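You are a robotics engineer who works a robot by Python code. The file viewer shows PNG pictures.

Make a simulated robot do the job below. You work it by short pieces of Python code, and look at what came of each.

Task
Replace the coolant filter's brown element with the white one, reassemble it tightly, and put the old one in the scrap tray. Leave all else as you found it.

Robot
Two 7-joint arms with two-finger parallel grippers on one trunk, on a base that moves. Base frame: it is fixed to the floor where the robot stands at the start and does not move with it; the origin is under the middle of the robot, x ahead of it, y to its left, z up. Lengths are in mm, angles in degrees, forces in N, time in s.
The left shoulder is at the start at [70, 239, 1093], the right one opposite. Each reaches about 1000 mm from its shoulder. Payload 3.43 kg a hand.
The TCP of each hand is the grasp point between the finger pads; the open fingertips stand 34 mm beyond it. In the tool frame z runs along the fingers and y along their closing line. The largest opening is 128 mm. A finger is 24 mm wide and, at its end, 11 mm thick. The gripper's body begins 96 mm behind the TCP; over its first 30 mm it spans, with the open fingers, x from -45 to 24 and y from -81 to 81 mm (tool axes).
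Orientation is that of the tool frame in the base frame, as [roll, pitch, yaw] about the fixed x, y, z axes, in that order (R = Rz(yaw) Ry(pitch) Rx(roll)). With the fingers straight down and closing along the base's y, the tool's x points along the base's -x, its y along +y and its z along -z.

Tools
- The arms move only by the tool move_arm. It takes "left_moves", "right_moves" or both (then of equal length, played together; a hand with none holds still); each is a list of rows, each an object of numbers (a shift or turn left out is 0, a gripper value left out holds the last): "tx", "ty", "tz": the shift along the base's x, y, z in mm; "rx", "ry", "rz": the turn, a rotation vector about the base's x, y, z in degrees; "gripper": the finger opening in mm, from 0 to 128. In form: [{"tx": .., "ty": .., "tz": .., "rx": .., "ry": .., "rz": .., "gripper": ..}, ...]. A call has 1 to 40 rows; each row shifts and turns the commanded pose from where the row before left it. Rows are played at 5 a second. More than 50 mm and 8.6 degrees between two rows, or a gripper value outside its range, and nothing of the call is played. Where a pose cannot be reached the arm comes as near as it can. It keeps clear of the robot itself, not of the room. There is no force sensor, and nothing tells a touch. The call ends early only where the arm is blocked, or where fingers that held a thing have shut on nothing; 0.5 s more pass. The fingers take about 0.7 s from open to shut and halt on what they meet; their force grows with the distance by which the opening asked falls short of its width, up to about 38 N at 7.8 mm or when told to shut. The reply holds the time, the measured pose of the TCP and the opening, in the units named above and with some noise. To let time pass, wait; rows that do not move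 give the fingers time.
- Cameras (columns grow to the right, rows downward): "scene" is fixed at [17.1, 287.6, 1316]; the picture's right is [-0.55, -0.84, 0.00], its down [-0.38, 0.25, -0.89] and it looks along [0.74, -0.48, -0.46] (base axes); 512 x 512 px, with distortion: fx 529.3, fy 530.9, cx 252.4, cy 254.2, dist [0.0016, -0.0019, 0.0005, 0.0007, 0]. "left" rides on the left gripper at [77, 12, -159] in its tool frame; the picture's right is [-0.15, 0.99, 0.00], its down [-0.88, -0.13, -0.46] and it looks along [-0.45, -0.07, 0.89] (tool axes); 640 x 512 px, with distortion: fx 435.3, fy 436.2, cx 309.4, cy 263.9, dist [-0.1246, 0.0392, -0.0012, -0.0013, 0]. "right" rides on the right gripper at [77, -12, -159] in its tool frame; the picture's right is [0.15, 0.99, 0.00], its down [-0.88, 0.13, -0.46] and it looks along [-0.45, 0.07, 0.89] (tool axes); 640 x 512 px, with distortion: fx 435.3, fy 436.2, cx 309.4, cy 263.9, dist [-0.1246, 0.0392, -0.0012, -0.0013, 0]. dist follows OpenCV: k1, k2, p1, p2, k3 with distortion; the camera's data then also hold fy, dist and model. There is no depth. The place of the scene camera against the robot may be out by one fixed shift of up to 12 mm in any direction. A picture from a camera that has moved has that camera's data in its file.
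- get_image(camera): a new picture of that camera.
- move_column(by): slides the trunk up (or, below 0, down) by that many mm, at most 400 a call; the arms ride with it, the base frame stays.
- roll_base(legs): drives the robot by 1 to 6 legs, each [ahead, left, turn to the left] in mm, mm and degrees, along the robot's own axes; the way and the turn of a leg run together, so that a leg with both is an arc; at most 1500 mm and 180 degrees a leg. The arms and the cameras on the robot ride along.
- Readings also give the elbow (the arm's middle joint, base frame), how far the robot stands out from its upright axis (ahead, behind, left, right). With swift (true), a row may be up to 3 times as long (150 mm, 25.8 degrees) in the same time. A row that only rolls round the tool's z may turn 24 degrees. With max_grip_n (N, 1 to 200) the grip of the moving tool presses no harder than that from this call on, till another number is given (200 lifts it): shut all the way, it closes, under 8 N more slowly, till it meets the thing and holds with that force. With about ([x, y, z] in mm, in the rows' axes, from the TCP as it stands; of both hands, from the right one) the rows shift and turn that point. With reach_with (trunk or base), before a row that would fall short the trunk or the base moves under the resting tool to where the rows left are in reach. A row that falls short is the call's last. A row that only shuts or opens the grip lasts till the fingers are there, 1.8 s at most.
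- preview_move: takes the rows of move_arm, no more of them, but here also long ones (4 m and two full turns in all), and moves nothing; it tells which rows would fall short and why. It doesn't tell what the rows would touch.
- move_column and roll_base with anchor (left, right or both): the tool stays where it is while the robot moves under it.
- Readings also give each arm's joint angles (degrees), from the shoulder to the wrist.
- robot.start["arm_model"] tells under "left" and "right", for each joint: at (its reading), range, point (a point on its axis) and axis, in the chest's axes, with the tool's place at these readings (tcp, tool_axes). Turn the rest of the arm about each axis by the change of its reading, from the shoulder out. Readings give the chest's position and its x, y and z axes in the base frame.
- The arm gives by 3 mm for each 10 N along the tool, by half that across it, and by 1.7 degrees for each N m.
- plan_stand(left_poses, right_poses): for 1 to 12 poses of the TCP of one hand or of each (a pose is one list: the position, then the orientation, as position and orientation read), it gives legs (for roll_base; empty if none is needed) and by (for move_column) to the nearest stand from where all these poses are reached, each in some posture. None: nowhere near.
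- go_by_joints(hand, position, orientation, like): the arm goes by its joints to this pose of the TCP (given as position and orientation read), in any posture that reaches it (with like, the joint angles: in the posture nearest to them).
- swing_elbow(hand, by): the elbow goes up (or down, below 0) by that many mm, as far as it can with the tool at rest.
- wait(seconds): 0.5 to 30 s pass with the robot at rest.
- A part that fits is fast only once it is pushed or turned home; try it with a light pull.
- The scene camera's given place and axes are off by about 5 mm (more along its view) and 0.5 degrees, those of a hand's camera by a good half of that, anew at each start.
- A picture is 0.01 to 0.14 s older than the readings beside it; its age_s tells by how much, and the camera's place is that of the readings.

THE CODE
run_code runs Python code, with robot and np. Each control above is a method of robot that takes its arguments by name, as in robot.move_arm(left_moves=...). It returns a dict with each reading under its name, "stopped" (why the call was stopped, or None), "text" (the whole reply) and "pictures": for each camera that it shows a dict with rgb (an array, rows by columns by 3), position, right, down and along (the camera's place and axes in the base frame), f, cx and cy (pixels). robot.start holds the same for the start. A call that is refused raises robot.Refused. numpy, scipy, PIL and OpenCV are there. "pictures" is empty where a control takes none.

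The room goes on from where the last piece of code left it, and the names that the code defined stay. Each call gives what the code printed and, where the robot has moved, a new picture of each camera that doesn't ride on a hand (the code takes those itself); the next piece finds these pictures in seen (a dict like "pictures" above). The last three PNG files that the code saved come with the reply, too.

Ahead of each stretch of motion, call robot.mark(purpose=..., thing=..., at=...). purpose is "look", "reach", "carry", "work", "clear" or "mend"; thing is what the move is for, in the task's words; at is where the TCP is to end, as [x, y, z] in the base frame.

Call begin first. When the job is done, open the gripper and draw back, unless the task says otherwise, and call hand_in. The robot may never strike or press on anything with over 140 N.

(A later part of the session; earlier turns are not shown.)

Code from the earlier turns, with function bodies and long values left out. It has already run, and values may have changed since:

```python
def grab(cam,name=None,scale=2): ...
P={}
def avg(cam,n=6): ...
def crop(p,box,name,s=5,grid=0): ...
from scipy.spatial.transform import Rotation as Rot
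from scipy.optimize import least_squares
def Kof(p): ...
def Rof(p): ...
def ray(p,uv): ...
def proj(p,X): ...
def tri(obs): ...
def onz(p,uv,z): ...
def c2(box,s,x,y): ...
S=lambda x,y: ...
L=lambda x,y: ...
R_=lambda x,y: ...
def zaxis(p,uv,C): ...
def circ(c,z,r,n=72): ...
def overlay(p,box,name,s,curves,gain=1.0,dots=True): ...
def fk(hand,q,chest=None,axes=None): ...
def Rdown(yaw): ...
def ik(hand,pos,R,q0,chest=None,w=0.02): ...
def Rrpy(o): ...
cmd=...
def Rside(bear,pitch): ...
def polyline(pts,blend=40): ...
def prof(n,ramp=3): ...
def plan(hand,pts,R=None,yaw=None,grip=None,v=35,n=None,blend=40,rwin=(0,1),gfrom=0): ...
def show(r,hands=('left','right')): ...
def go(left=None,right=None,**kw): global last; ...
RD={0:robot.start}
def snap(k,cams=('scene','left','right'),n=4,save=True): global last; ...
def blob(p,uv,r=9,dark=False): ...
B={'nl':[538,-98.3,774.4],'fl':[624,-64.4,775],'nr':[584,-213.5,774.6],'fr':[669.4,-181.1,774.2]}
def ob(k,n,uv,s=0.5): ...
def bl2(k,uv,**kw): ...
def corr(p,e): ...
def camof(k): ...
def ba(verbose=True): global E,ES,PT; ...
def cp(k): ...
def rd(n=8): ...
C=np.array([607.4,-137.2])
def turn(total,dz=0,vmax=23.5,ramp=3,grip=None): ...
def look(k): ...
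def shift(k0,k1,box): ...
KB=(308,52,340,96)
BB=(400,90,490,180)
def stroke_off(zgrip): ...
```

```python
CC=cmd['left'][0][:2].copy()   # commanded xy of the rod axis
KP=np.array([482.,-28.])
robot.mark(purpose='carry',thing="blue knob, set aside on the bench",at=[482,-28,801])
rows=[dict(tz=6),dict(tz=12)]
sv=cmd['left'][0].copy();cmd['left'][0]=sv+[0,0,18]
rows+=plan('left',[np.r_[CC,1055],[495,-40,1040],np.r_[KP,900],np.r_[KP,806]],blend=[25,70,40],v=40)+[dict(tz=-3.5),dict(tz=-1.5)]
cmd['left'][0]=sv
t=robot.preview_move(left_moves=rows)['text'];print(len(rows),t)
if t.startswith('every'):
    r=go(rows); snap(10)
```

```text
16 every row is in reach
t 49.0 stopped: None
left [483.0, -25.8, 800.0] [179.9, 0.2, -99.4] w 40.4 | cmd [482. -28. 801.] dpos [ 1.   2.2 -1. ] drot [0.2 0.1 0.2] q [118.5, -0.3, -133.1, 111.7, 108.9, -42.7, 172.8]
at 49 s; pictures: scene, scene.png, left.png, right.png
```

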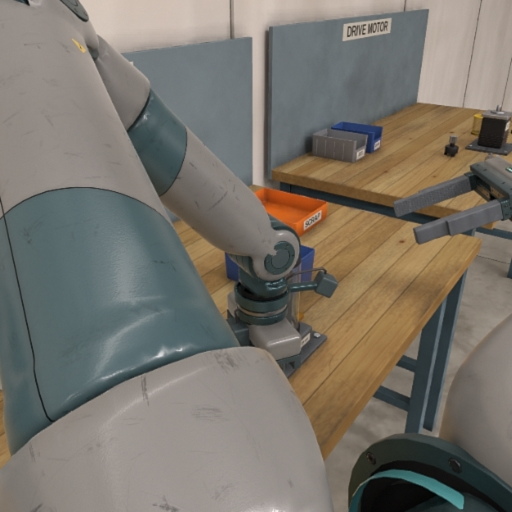

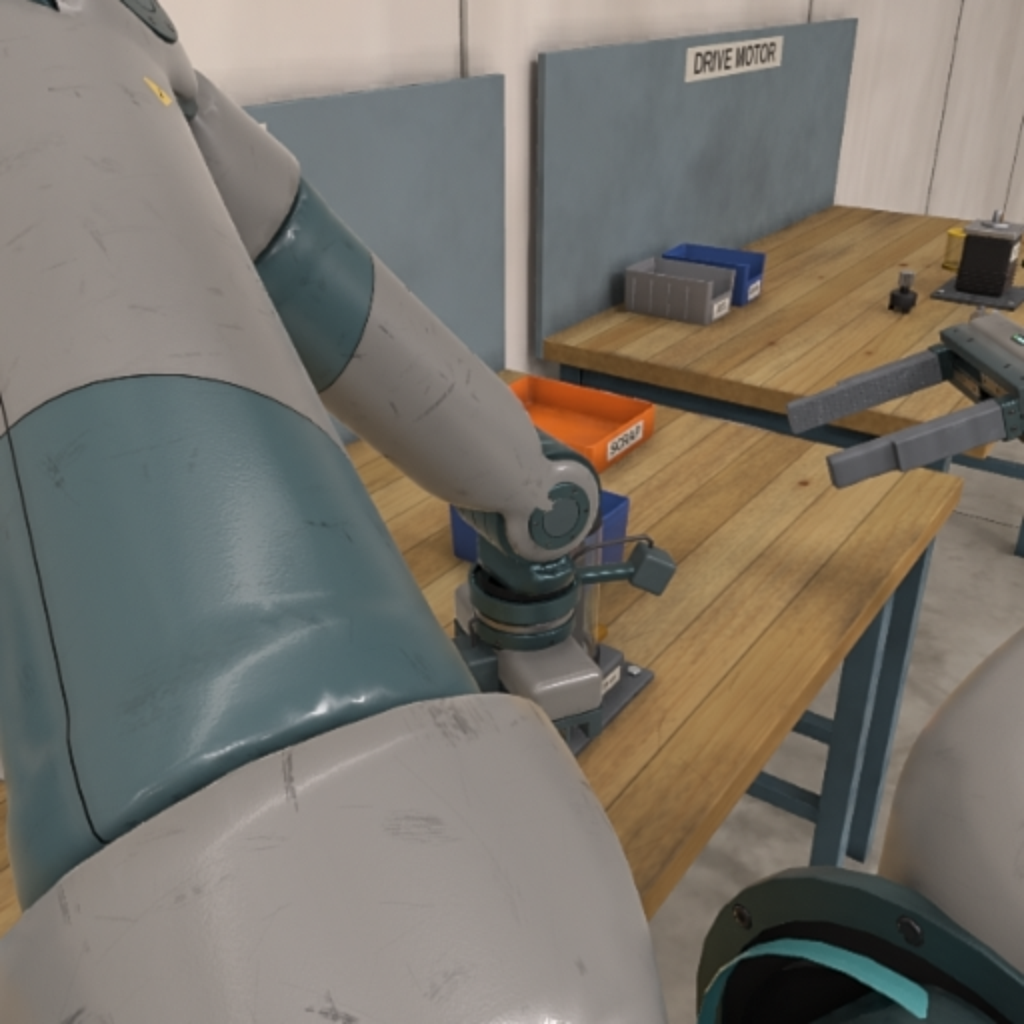

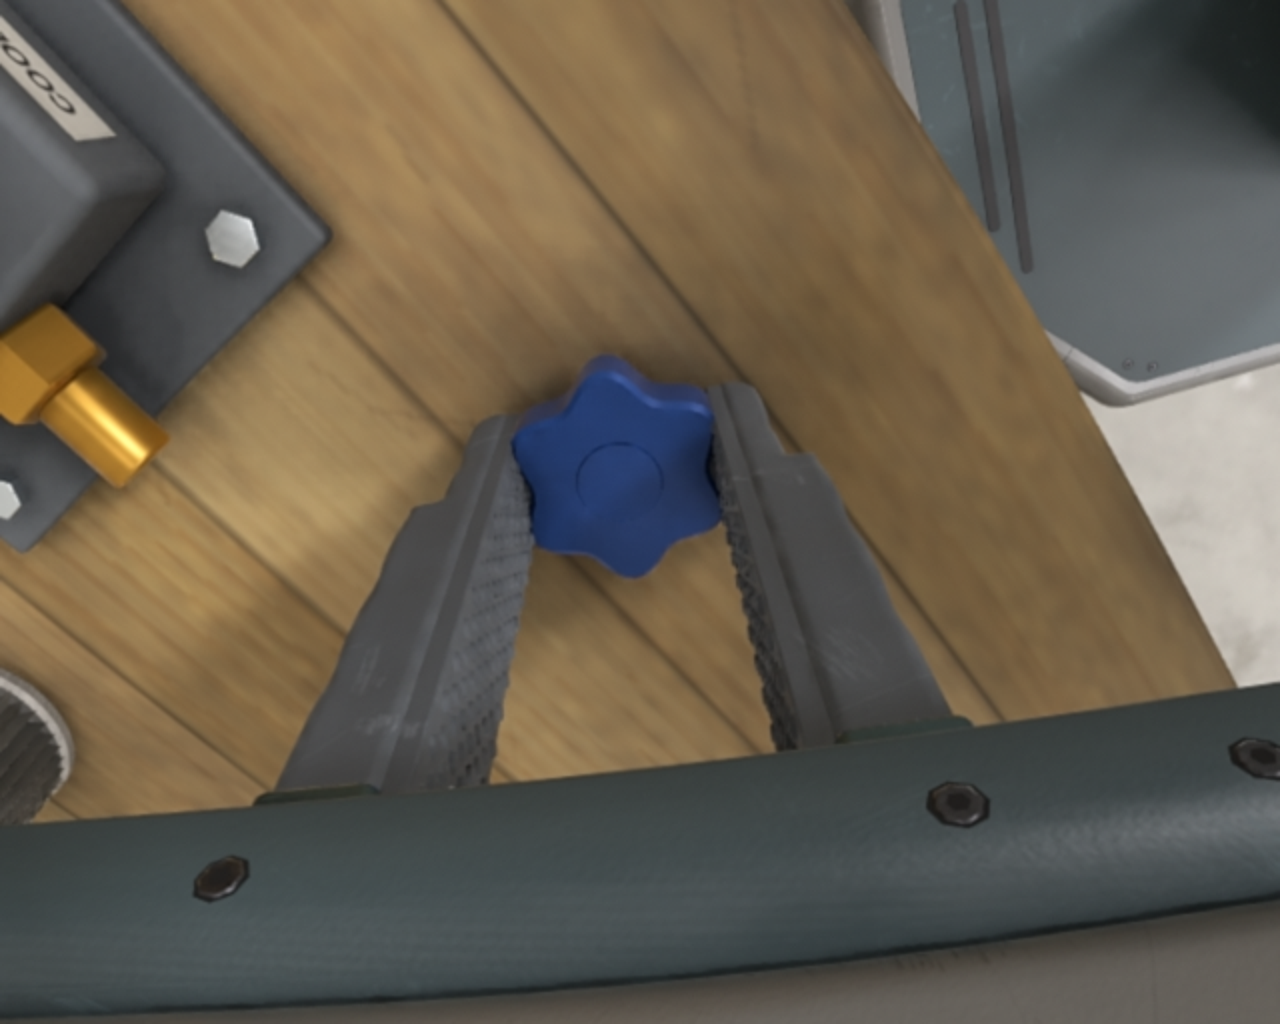

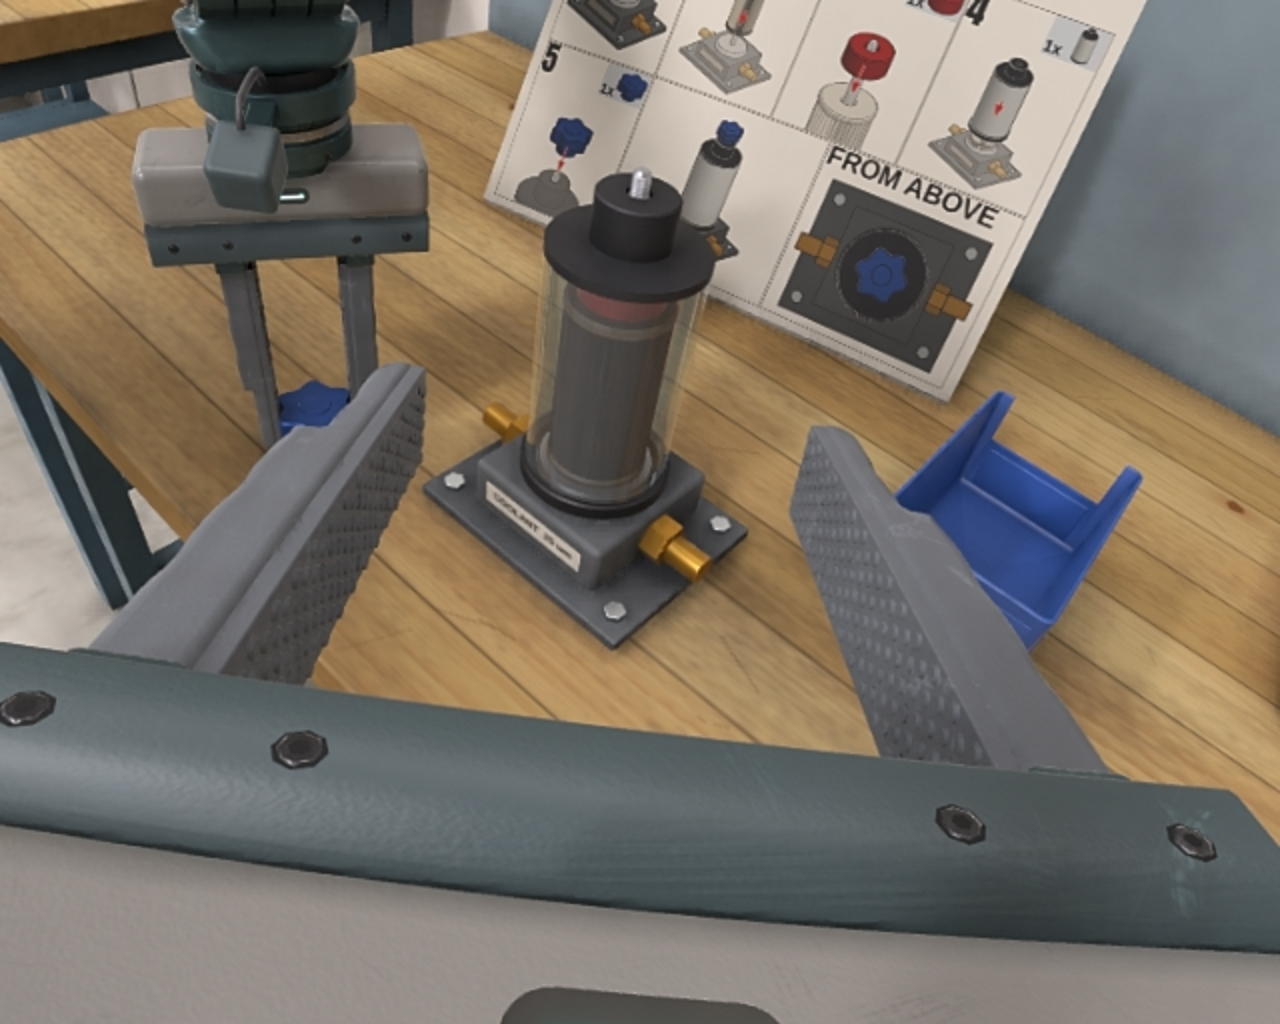

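```python
print(proj(cp('left10'),PT['nl']),bl2('left10',(116,119),r=18))
KPOSE=[cmd['left'][0].copy(),cmd['left'][1].copy()]
robot.mark(purpose='clear',thing="blue knob",at=[482,-28,801])
r=go([dict(gripper=60)])
snap(11,cams=('left',),save=False)
print('knob shift',shift('left10','left11',(275,170,340,290)))
robot.mark(purpose='reach',thing="coolant filter's clear bowl",at=[607,-137,1020])
rows=plan('left',[np.r_[KP,1000],np.r_[CC-[40,-35],1050],np.r_[CC,1020]],yaw=-60,grip=100,blend=[90,40],v=40,rwin=(0.25,1),gfrom=0.3)
t=robot.preview_move(left_moves=rows)['text'];print(len(rows),t)
if t.startswith('every'):
    r=go(rows); snap(12,save=False)
    overlay(P['left11'],(180,120,440,350),'c',4,[],1.3)
    overlay(P['left12'],(160,80,460,330),'a',4,[circ(C,958.5,18),circ(C,937,38),circ(C,972,4,12)],1.5)
    overlay(P['right12'],(250,0,400,180),'b',6,[circ(C,958.5,18),circ(C,937,38),circ(C,972,4,12)],1.5)
```

```text
[111.72836942 116.88640112] (np.float64(115.9), np.float64(118.93))
t 49.6 stopped: None
left [483.1, -25.9, 800.2] [179.8, 0.2, -99.4] w 60.3 | cmd [482. -28. 801.] dpos [ 1.1  2.1 -0.8] drot [0.2 0.2 0.2] q [118.5, -0.3, -133.0, 111.6, 109.1, -42.9, 172.7]
knob shift (array([ 0.67, -0.17]), 0.933)
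12 every row is in reach
t 52.5 stopped: None
left [604.6, -134.4, 1019.9] [179.7, -0.5, -159.3] w 100.2 | cmd [ 606.1 -138.4 1020. ] dpos [-1.5  4.  -0.1] drot [0.1 0.6 0.3] q [117.0, -5.1, -106.5, 68.7, 122.4, -83.9, 88.7]
at 52 s; pictures: scene, c.png, a.png, b.png
```

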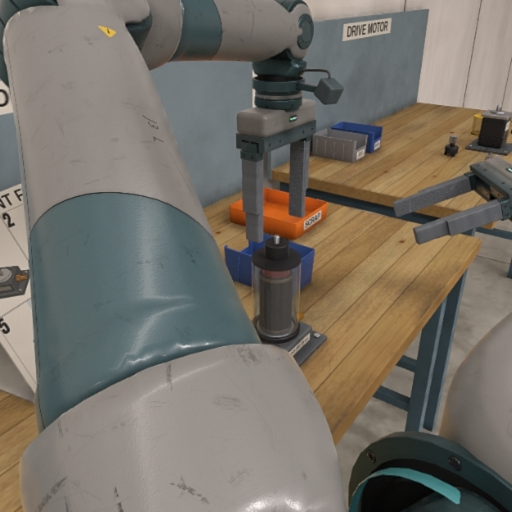

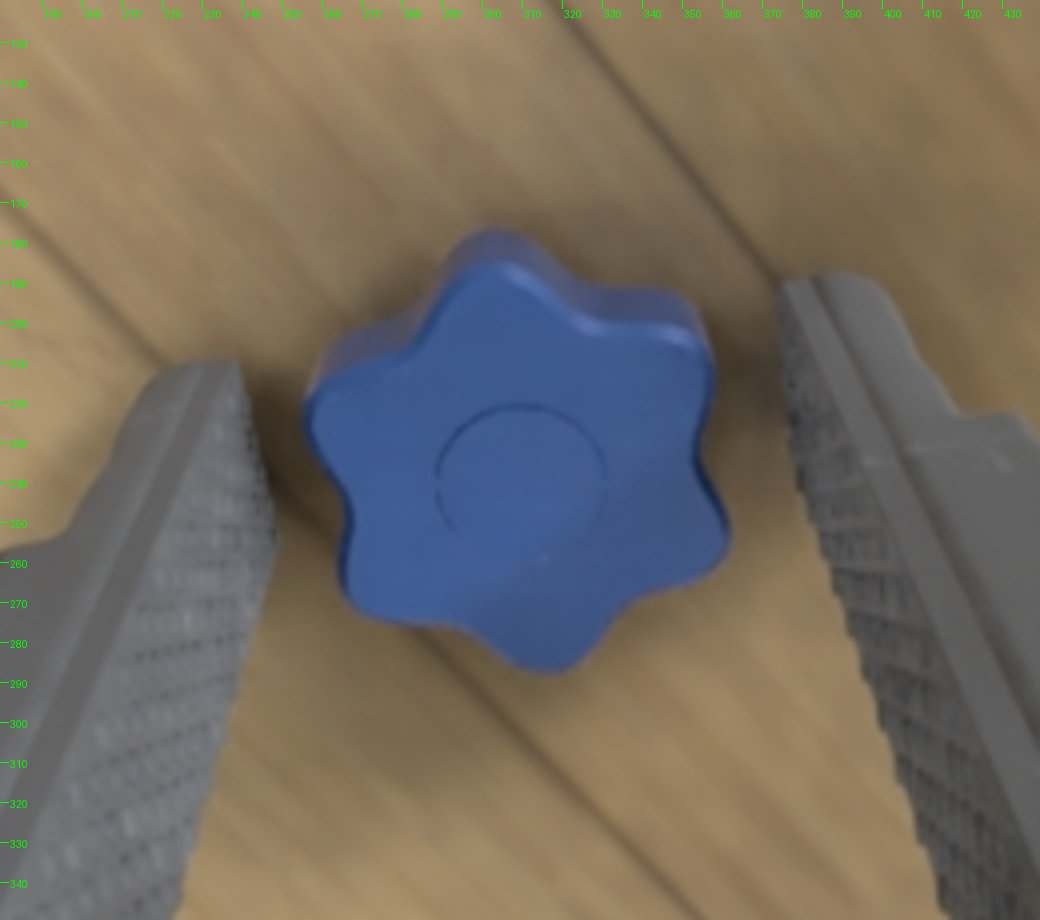

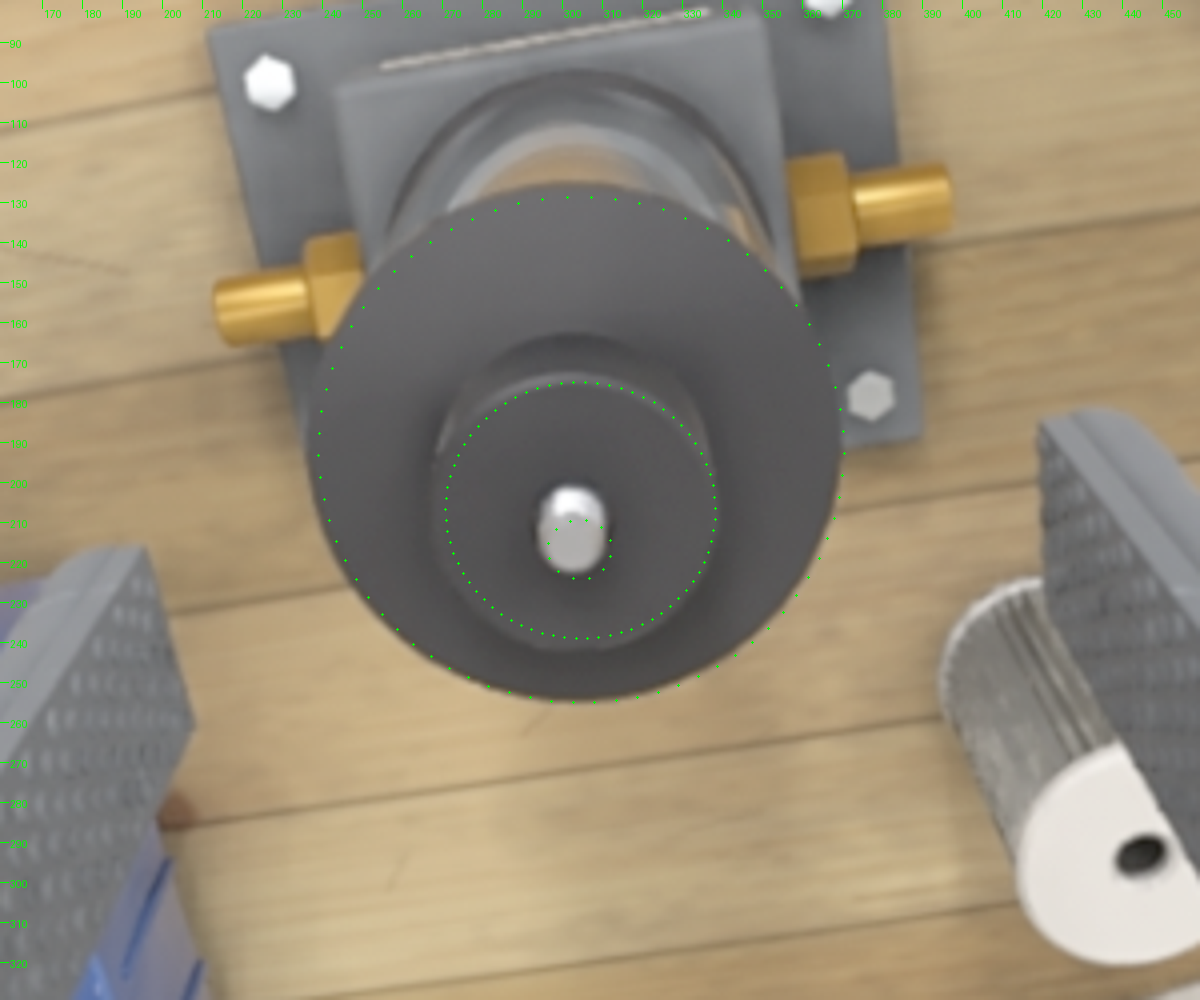

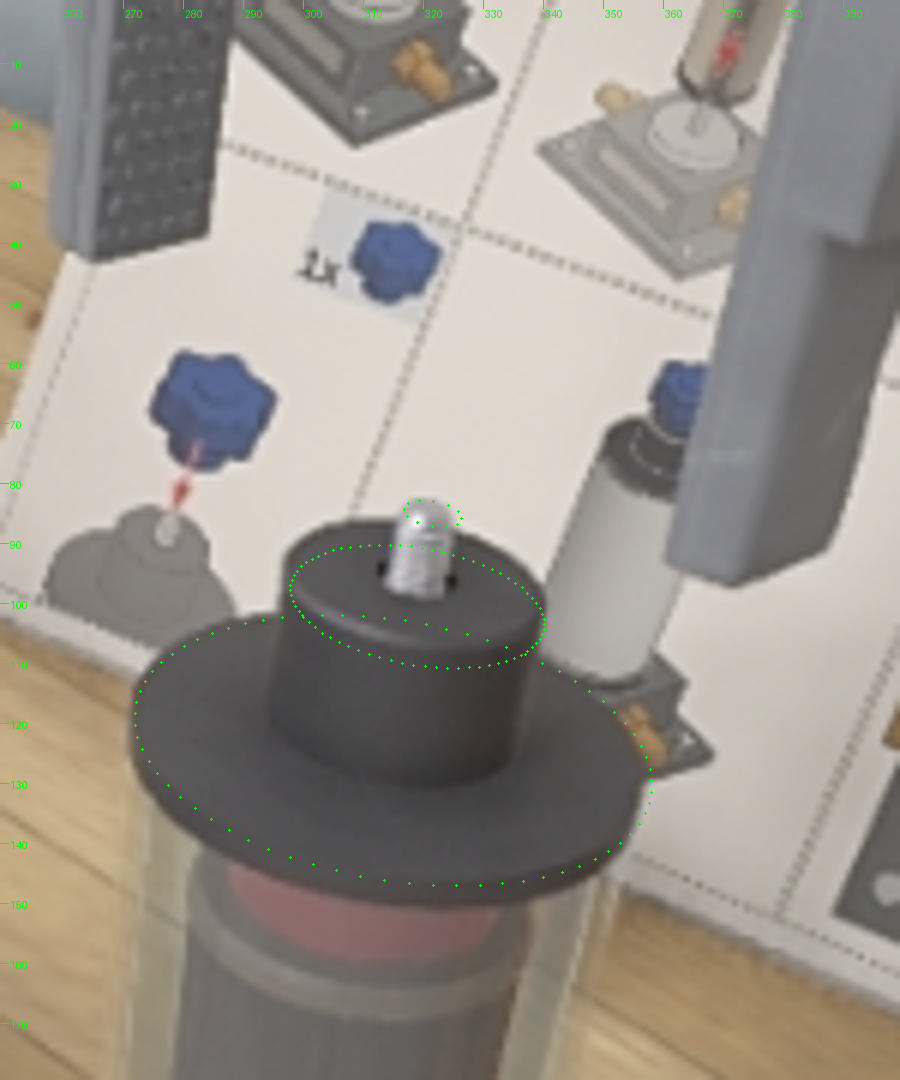

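```python
MT={}
for h in ('left','right'):
    Rt=Rrpy(RD[1][h+'_orientation']);p=P[h+'1']
    Rs=[];ts=[]
    for k in (0,1,2,3,5,7):
        Rt=Rrpy(RD[k][h+'_orientation']);p=P[h+str(k)]
        Rs.append(Rt.T@Rof(p));ts.append(Rt.T@(p['position']-RD[k][h+'_position']))
    print(np.round(ts,1).tolist())
    MT[h]=(np.median(ts,0),Rot.from_matrix(Rs).mean().as_matrix())
def toolpose(k):
    h=camof(k);p=P[k];Rt=Rof(p)@MT[h][1].T
    return p['position']-Rt@MT[h][0],Rt
def toolcam(h):
    q=dict(P[h+'0']);q['position']=MT[h][0];q['right'],q['down'],q['along']=MT[h][1].T
    return corr(q,E[h])
tp,tR=toolpose('left12');print(tp.round(1),Rot.from_matrix(tR).as_euler('xyz',degrees=True).round(2))
for n,uv in dict(nr=(227,100),fl=(377,178),nl=(366,77)).items(): ob('left12',n,bl2('left12',uv))
ob('left12','W',c2((160,80),4,1142,855),.8)
ob('left12','T',c2((160,80),4,573,545));ob('right12','T',c2((250,0),6,427,507),.7)
for n,uv in dict(nl=(226,240),nr=(307,305),fr=(360,261)).items(): ob('right12',n,np.array(bl2('right12',uv))+[0,-0.4])
ob('left10','nl',bl2('left10',(116,119),r=18),.8);ob('left10','cnl',(163.5,116.5),1)
ob('left2','K',c2((180,150),5,647,443))
for k in ('left2','left3','left4'):
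    for n in B:
        uv=proj(cp(k),PT[n]);u=np.round(uv).astype(int)
        if P[k]['rgb'][u[1],u[0]].min()>110: 
            b=bl2(k,uv);print(k,n,uv.round(1),b);ob(k,n,b)
ba()
tc=toolcam('left')
print('rod in tool',onz(tc,c2((160,80),4,573,545),tp[2]-PT['T'][2]))
print('knob in tool (2)',onz(tc,c2((180,150),5,647,443),13.7),'(11)',onz(tc,c2((180,120),4,521,481),14))
```

```text
[[75.7, 11.3, -157.8], [75.6, 12.6, -159.9], [76.5, 11.0, -160.0], [78.5, 10.9, -159.4], [78.0, 11.4, -158.1], [76.8, 11.0, -159.2]]
[[76.0, -10.2, -158.3], [76.4, -11.3, -160.0], [76.4, -11.1, -160.0], [76.5, -11.4, -160.1], [78.4, -11.1, -156.5], [77.3, -11.0, -160.1]]
[ 605.6 -135.  1019.1] [ 179.73   -0.51 -159.32]
left2 fl [221.1 141.6] (np.float64(221.22), np.float64(142.45))
left2 nr [399.  133.5] (np.float64(399.15), np.float64(134.22))
left2 fr [334.1  43.2] (np.float64(333.8), np.float64(44.11))
left3 nl [395.9 158.6] (np.float64(394.81), np.float64(158.38))
left3 nr [307.1  39.7] (np.float64(304.66), np.float64(40.59))
left3 fr [223.6 114.2] (np.float64(222.06), np.float64(116.08))
left4 nr [389.5  89.9] (np.float64(388.53), np.float64(89.23))
left4 fr [285.5  46.6] (np.float64(284.29), np.float64(46.01))
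cost 18.67902608546844 185 max 1.8488288626273564
{'scene': array([-2.54,  1.8 ,  7.09,  0.01, -0.04, -0.07]), 'left': array([-0.5 ,  0.06,  5.55, -0.03,  0.12, -0.03]), 'right': array([ 1.03,  0.76, -1.02, -0.22,  0.03, -0.17])} [-0.19  0.98 -0.48]
{'left0': array([ 0.46,  0.35,  0.  , -0.05,  0.07, -0.02]), 'left1': array([-0.52,  0.18,  0.44,  0.01, -0.06, -0.05]), 'left10': array([-0.59, -0.07, -0.26,  0.01, -0.06, -0.01]), 'left12': array([ 0.3 , -0.23, -0.21,  0.05,  0.06, -0.  ]), 'left2': array([-0.11, -0.46,  0.1 ,  0.02, -0.03, -0.02]), 'left3': array([ 0.33, -0.05, -0.01,  0.01,  0.03,  0.1 ]), 'left4': array([ 0.07,  0.28,  0.15, -0.06,  0.02, -0.  ]), 'right0': array([-0.26, -0.13, -0.02,  0.02, -0.05, -0.  ]), 'right1': array([ 0.23, -0.12,  0.05,  0.02,  0.04, -0.02]), 'right12': array([ 0.12,  0.32, -0.07, -0.08,  0.02, -0.01])}
{'K': array([ 607.6, -137. ,  985.8]), 'T': array([ 607.8, -137.5,  970.3]), 'W': array([689.9,   2.8, 860. ]), 'cfl': array([634.7, -46.9, 766. ]), 'cnl': array([525.2, -90.4, 765.7]), 'cnr': array([ 579.9, -228.3,  766.1]), 'fl': array([627.3, -62.8, 773.3]), 'fr': array([ 673.2, -178.3,  772.3]), 'nl': array([541.9, -96.6, 772.6]), 'nr': array([ 587.4, -212. ,  772.2])}
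rod in tool [-1.9764643  -3.93455529 48.74640075]
knob in tool (2) [ 0.88590205 -0.43862985 13.7       ] (11) [-0.04907377 -0.21267182 14.        ]
at 52 s; pictures: none, as the robot has not moved
```

```python
snap(13,cams=('left',),save=False);print(shift('left12','left13',(280,190,325,235)))
robot.mark(purpose='reach',thing="coolant filter's clear bowl",at=[607,-137,920])
CC=np.array([606.8,-138.8])
r=go(plan('left',[np.r_[CC,920]],v=28))
snap(14,save=False)
overlay(cp('left14'),(160,120,460,400),'a',4,[circ(C,960,18),circ(C,937,38),circ(C,970.3,3,12)],1.5)
overlay(cp('right14'),(220,40,420,290),'b',4,[],1.5)
```

```text
(array([0., 0.]), 1.0)
t 54.1 stopped: None
left [607.8, -135.8, 920.7] [179.9, -0.1, -159.3] w 100.2 | cmd [ 606.8 -138.8  920. ] dpos [1.  3.  0.7] drot [0.1 0.1 0.3] q [110.6, -5.4, -111.2, 73.5, 117.0, -75.0, 92.0]
at 54 s; pictures: scene, a.png, b.png
```

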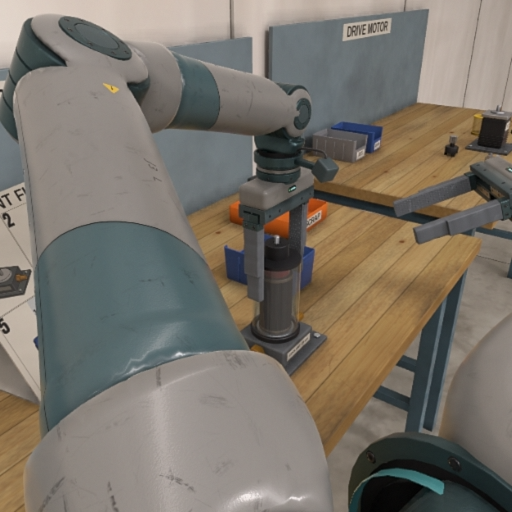

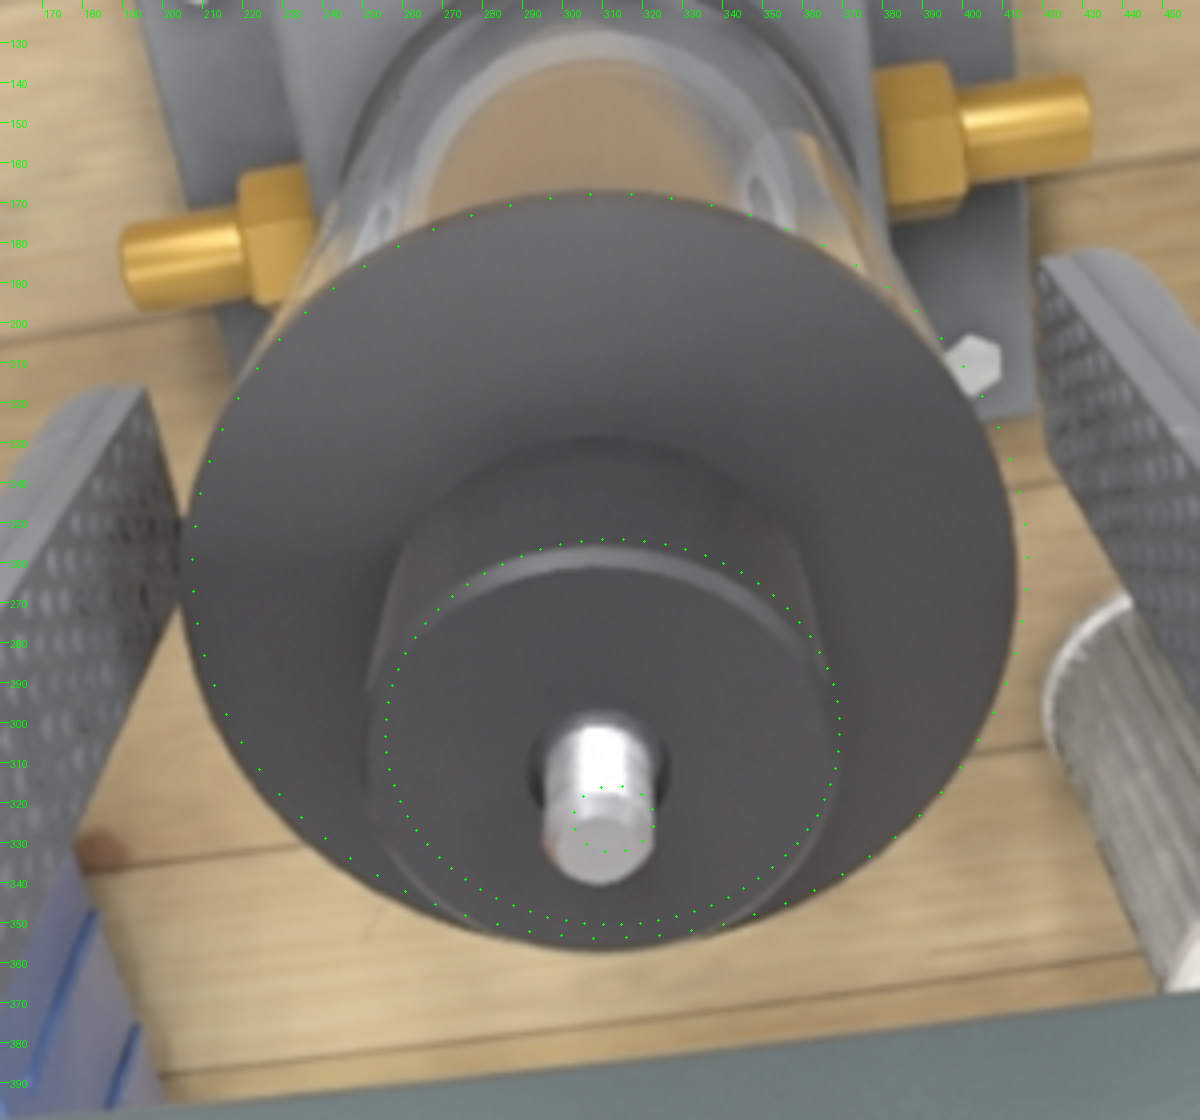

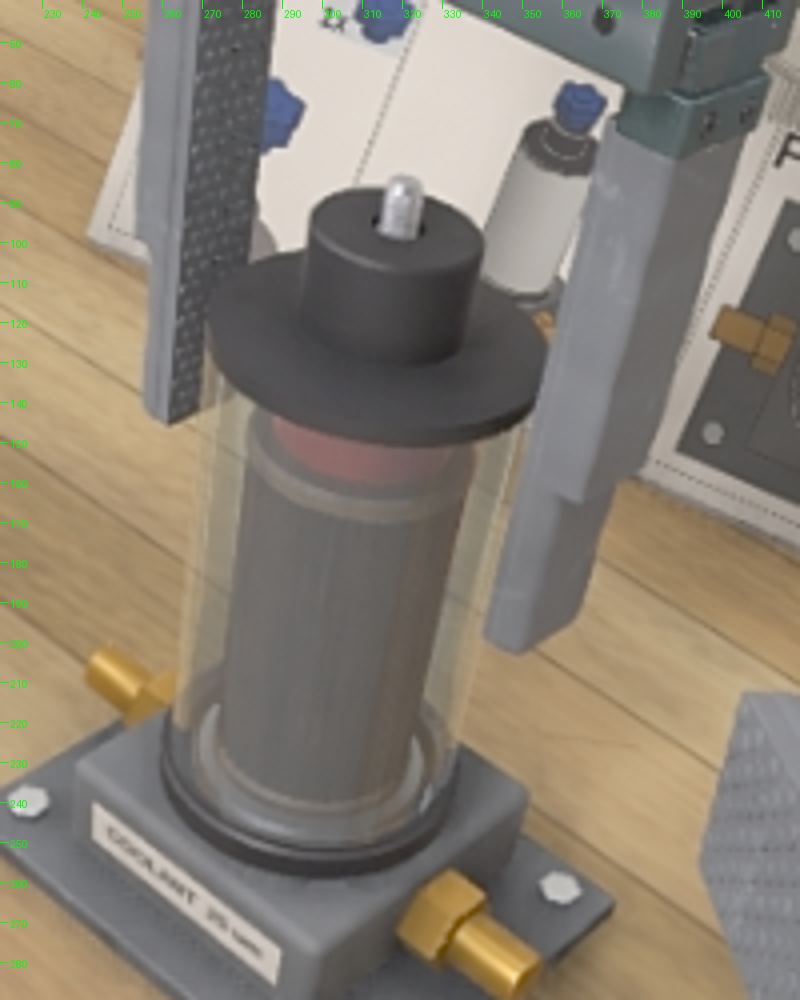

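```python
ob('left14','T',c2((160,120),4,600,850))
for n in ['nl','nr','fl']:
    uv=proj(cp('left14'),PT[n]);b=bl2('left14',uv,r=11);print(n,uv.round(1),b);ob('left14',n,b)
ba()
def truepose(k,es=None):
    h=camof(k);p=cp(k) if es is None else corr(P[k],E[h]+es);tc=toolcam(h)
    Rt=Rof(p)@Rof(tc).T;return p['position']-Rt@tc['position'],Rt
for k in ['left1','left2','left3','left4','left10','left12','left14']:
    tp,tR=truepose(k);print(k,tp.round(1),tR[:,2].round(4),'read',RD[int(k[4:])]['left_position'])
print('rod in tool',(tR.T@(PT['T']-tp)).round(1))
```

```text
nl [392.1  79. ] (np.float64(391.66), np.float64(79.89))
nr [208.9 109.7] (np.float64(207.59), np.float64(111.2))
fl [402.8 209.2] (np.float64(403.33), np.float64(210.55))
cost 23.57761474577109 199 max 2.084677814843359
{'scene': array([-2.31,  1.71,  7.56, -0.  , -0.05, -0.09]), 'left': array([-0.54, -0.38,  6.25, -0.04,  0.12, -0.03]), 'right': array([ 1.3 ,  0.54, -1.28, -0.24,  0.01, -0.19])} [-0.19  0.96 -0.44]
{'left0': array([ 0.38,  0.44, -0.08, -0.05,  0.05, -0.03]), 'left1': array([-0.49,  0.25,  0.35,  0.  , -0.05, -0.06]), 'left10': array([-0.79, -0.01, -0.33,  0.01, -0.08, -0.02]), 'left12': array([ 0.07,  0.17, -0.36,  0.06,  0.09,  0.  ]), 'left14': array([ 0.43, -0.86,  0.62,  0.01, -0.01,  0.03]), 'left2': array([-0.08, -0.32, -0.02,  0.02, -0.02, -0.02]), 'left3': array([ 0.33,  0.  , -0.07,  0.  ,  0.03,  0.1 ]), 'left4': array([ 0.1 ,  0.29,  0.14, -0.06,  0.02, -0.  ]), 'right0': array([-0.28, -0.09, -0.01,  0.01, -0.06, -0.  ]), 'right1': array([ 0.25, -0.11,  0.15,  0.02,  0.04, -0.02]), 'right12': array([ 0.15,  0.24, -0.2 , -0.08,  0.02, -0.01])}
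{'K': array([ 607.8, -137.1,  985.7]), 'T': array([ 607.7, -137.8,  971.2]), 'W': array([689.8,   2.6, 859.8]), 'cfl': array([634.7, -47. , 766. ]), 'cnl': array([525.3, -90.5, 765.6]), 'cnr': array([ 580. , -228.3,  766.1]), 'fl': array([627.3, -62.8, 773.4]), 'fr': array([ 673.1, -178.3,  772.4]), 'nl': array([542. , -96.7, 772.6]), 'nr': array([ 587.5, -212. ,  772.2])}
left1 [ 604.1 -138.8 1049.7] [ 0.0003  0.0034 -1.    ] read [605.2, -138.1, 1049.5]
left2 [ 606.6 -137.4  999.7] [-0.0028  0.0037 -1.    ] read [606.5, -137.2, 999.1]
left3 [ 608.2 -136.5 1000.1] [ 0.0022  0.0038 -1.    ] read [608.6, -134.8, 999.9]
left4 [ 607.3 -136.5  999.6] [ 0.0021  0.0007 -1.    ] read [606.6, -136.8, 998.8]
left10 [481.  -25.7 799.9] [-0.0022  0.0031 -1.    ] read [483.0, -25.8, 800.0]
left12 [ 605.4 -134.7 1019.4] [-0.0115  0.0024 -0.9999] read [604.6, -134.4, 1019.9]
left14 [ 607.2 -137.5  921.2] [-0.0007 -0.0004 -1.    ] read [607.8, -135.8, 920.7]
rod in tool [ -0.4  -0.5 -50. ]
at 54 s; pictures: none, as the robot has not moved
```

```python
r=go([dict(gripper=0)])
snap(15,save=False)
BOWL_ON=cmd['left'][0].copy()
robot.mark(purpose='carry',thing="clear bowl, off the filter",at=[607,-137,1112])
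rows=[dict(tz=x) for x in (3,7,12,18,24,28,28,28,24,14,6)]
t=robot.preview_move(left_moves=rows)['text'];print(t)
if t.startswith('every') and 70<r['left_gripper_width']<80:
    r=go(rows);snap(16)
```

```text
t 55.1 stopped: None
left [607.8, -136.0, 920.6] [179.8, -0.2, -159.4] w 76.2 | cmd [ 606.8 -138.8  920. ] dpos [1.  2.8 0.6] drot [0.1 0.3 0.2] q [110.5, -5.5, -111.2, 73.2, 117.1, -75.3, 91.9]
every row is in reach
t 57.8 stopped: None
left [607.0, -138.7, 1113.1] [179.8, -0.2, -159.4] w 76.3 | cmd [ 606.8 -138.8 1112. ] dpos [0.2 0.1 1.1] drot [0.1 0.3 0.2] q [122.5, -7.4, -103.1, 58.5, 126.2, -93.2, 83.8]
at 58 s; pictures: scene, scene.png, left.png, right.png
```

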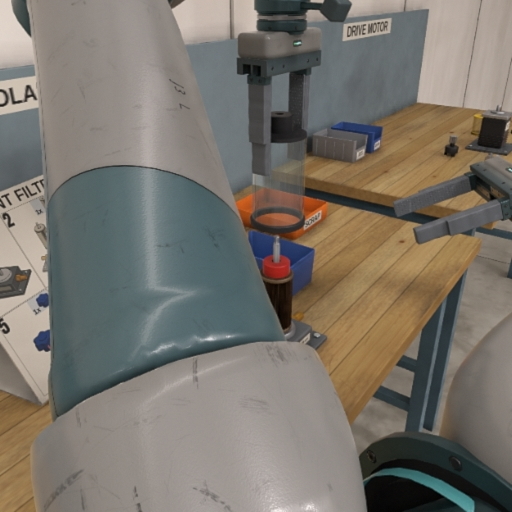

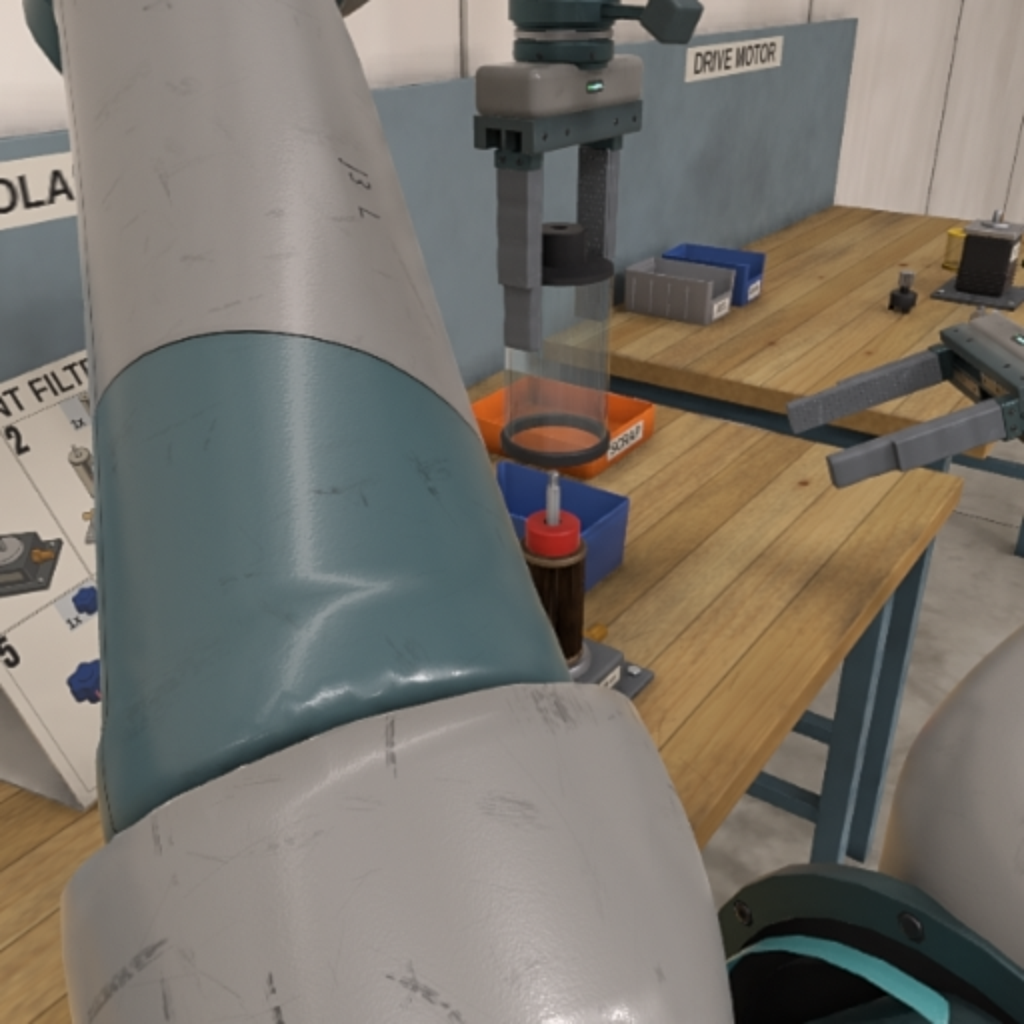

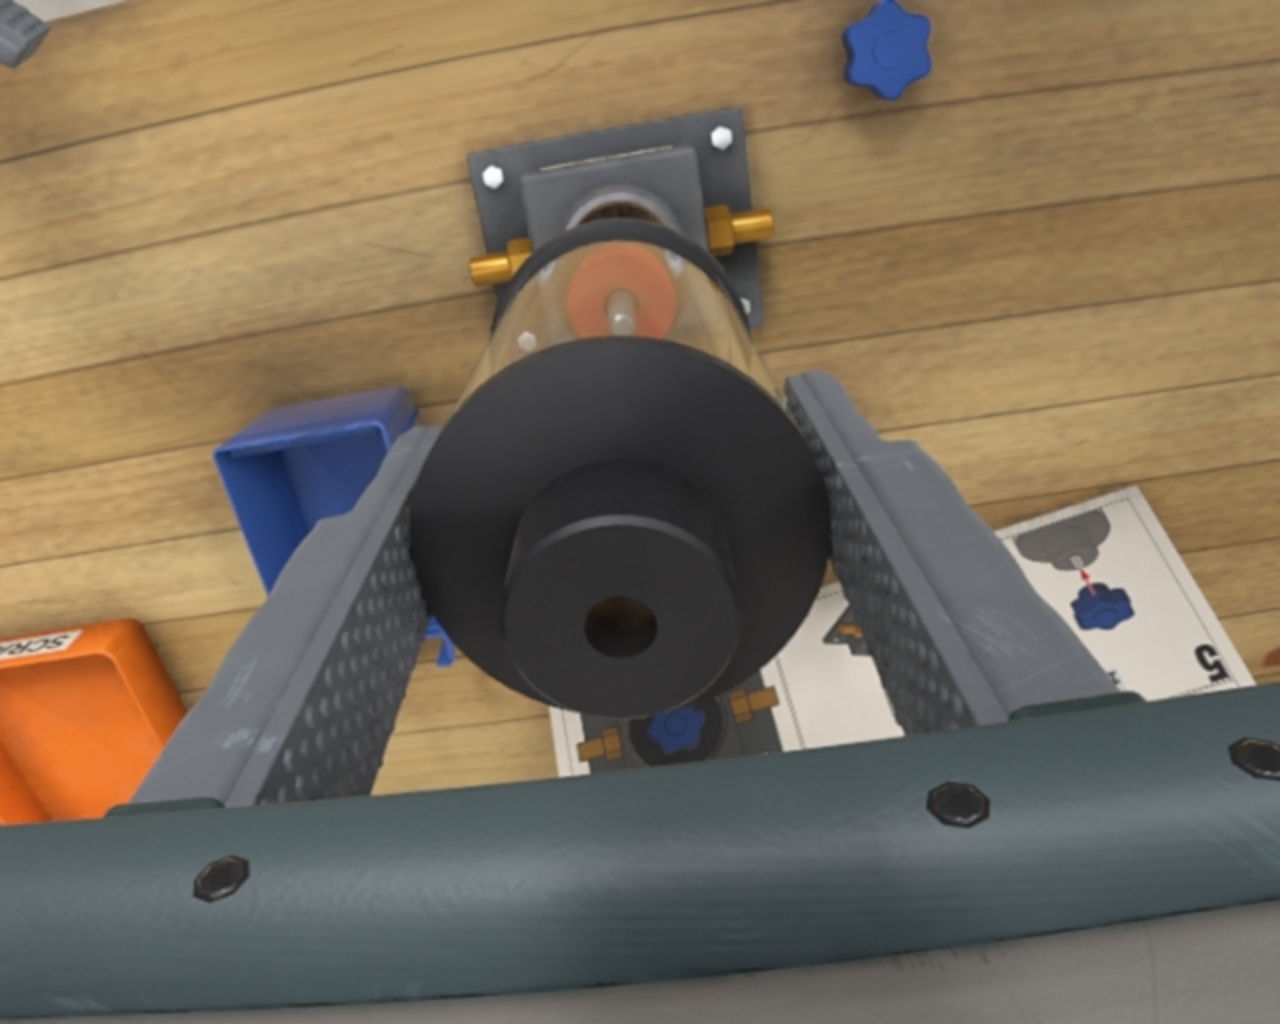

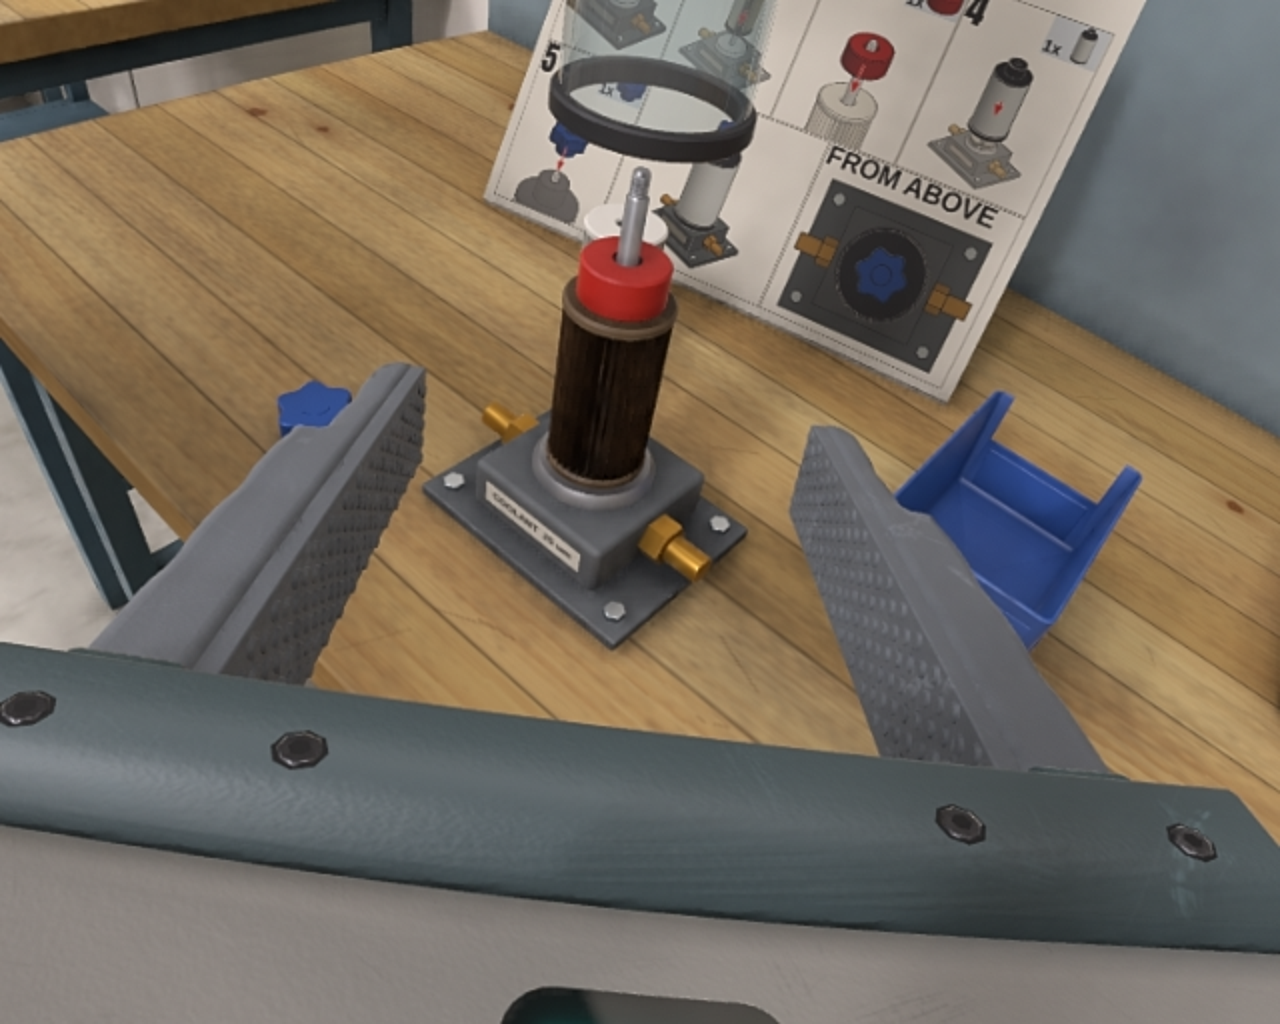

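```python
C=np.array([607.7,-137.6])
def locate(k,extra=(),names=B,r=9,verbose=True,thr=110):
    """fit this shot's pose error to the known bolts and further points"""
    h=camof(k);o=list(extra)
    for n in names:
        uv=proj(corr(P[k],E[h]),PT[n]);u=np.round(uv).astype(int)
        if r+4<u[0]<636-r and r+4<u[1]<400 and P[k]['rgb'][u[1],u[0]].min()>thr:
            b=np.array(bl2(k,uv,r=r))+([0,-0.4] if h=='right' else 0)
            if np.linalg.norm(b-uv)<6:o.append((PT[n],b))
    f=lambda e:np.r_[np.ravel([(proj(corr(P[k],E[h]+e),X)-uv)/.3 for X,uv in o]),e/[1,1,1,.08,.08,.08]]
    s=least_squares(f,np.zeros(6));ES[k]=s.x
    tp,tR=truepose(k)
    if verbose: print(k,len(o),'pts; max res',np.abs(s.fun).max().round(1),'tcp',tp.round(1),'z axis',tR[:,2].round(4))
    return tp,tR
locate('right16',[(PT['T'],(320.7,84))]);locate('left16',names=['nl','nr'])
overlay(cp('right16'),(255,15,395,185),'a',7,[circ(C,930,21),circ(C,906,21),circ(C,906,26.5),circ(C,992,40.5),circ(C,930,5.5,16)],1.3)
overlay(cp('right16'),(230,180,370,300),'b',7,[circ(C,806,26.5),circ(C,800,33)],1.3)
overlay(cp('left16'),(220,60,400,200),'c',6,[circ(C,930,21),circ(C,992,40.5),circ(C,971,3,12)],1.3)
```

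```text
right16 4 pts; max res 1.0 tcp [ 493.4 -328.8 1000.8] z axis [ 0.469   0.8142 -0.3423]
left16 2 pts; max res 0.5 tcp [ 607.  -138.6 1113.5] z axis [-0.0031  0.0012 -1.    ]
at 58 s; pictures: a.png, b.png, c.png
```

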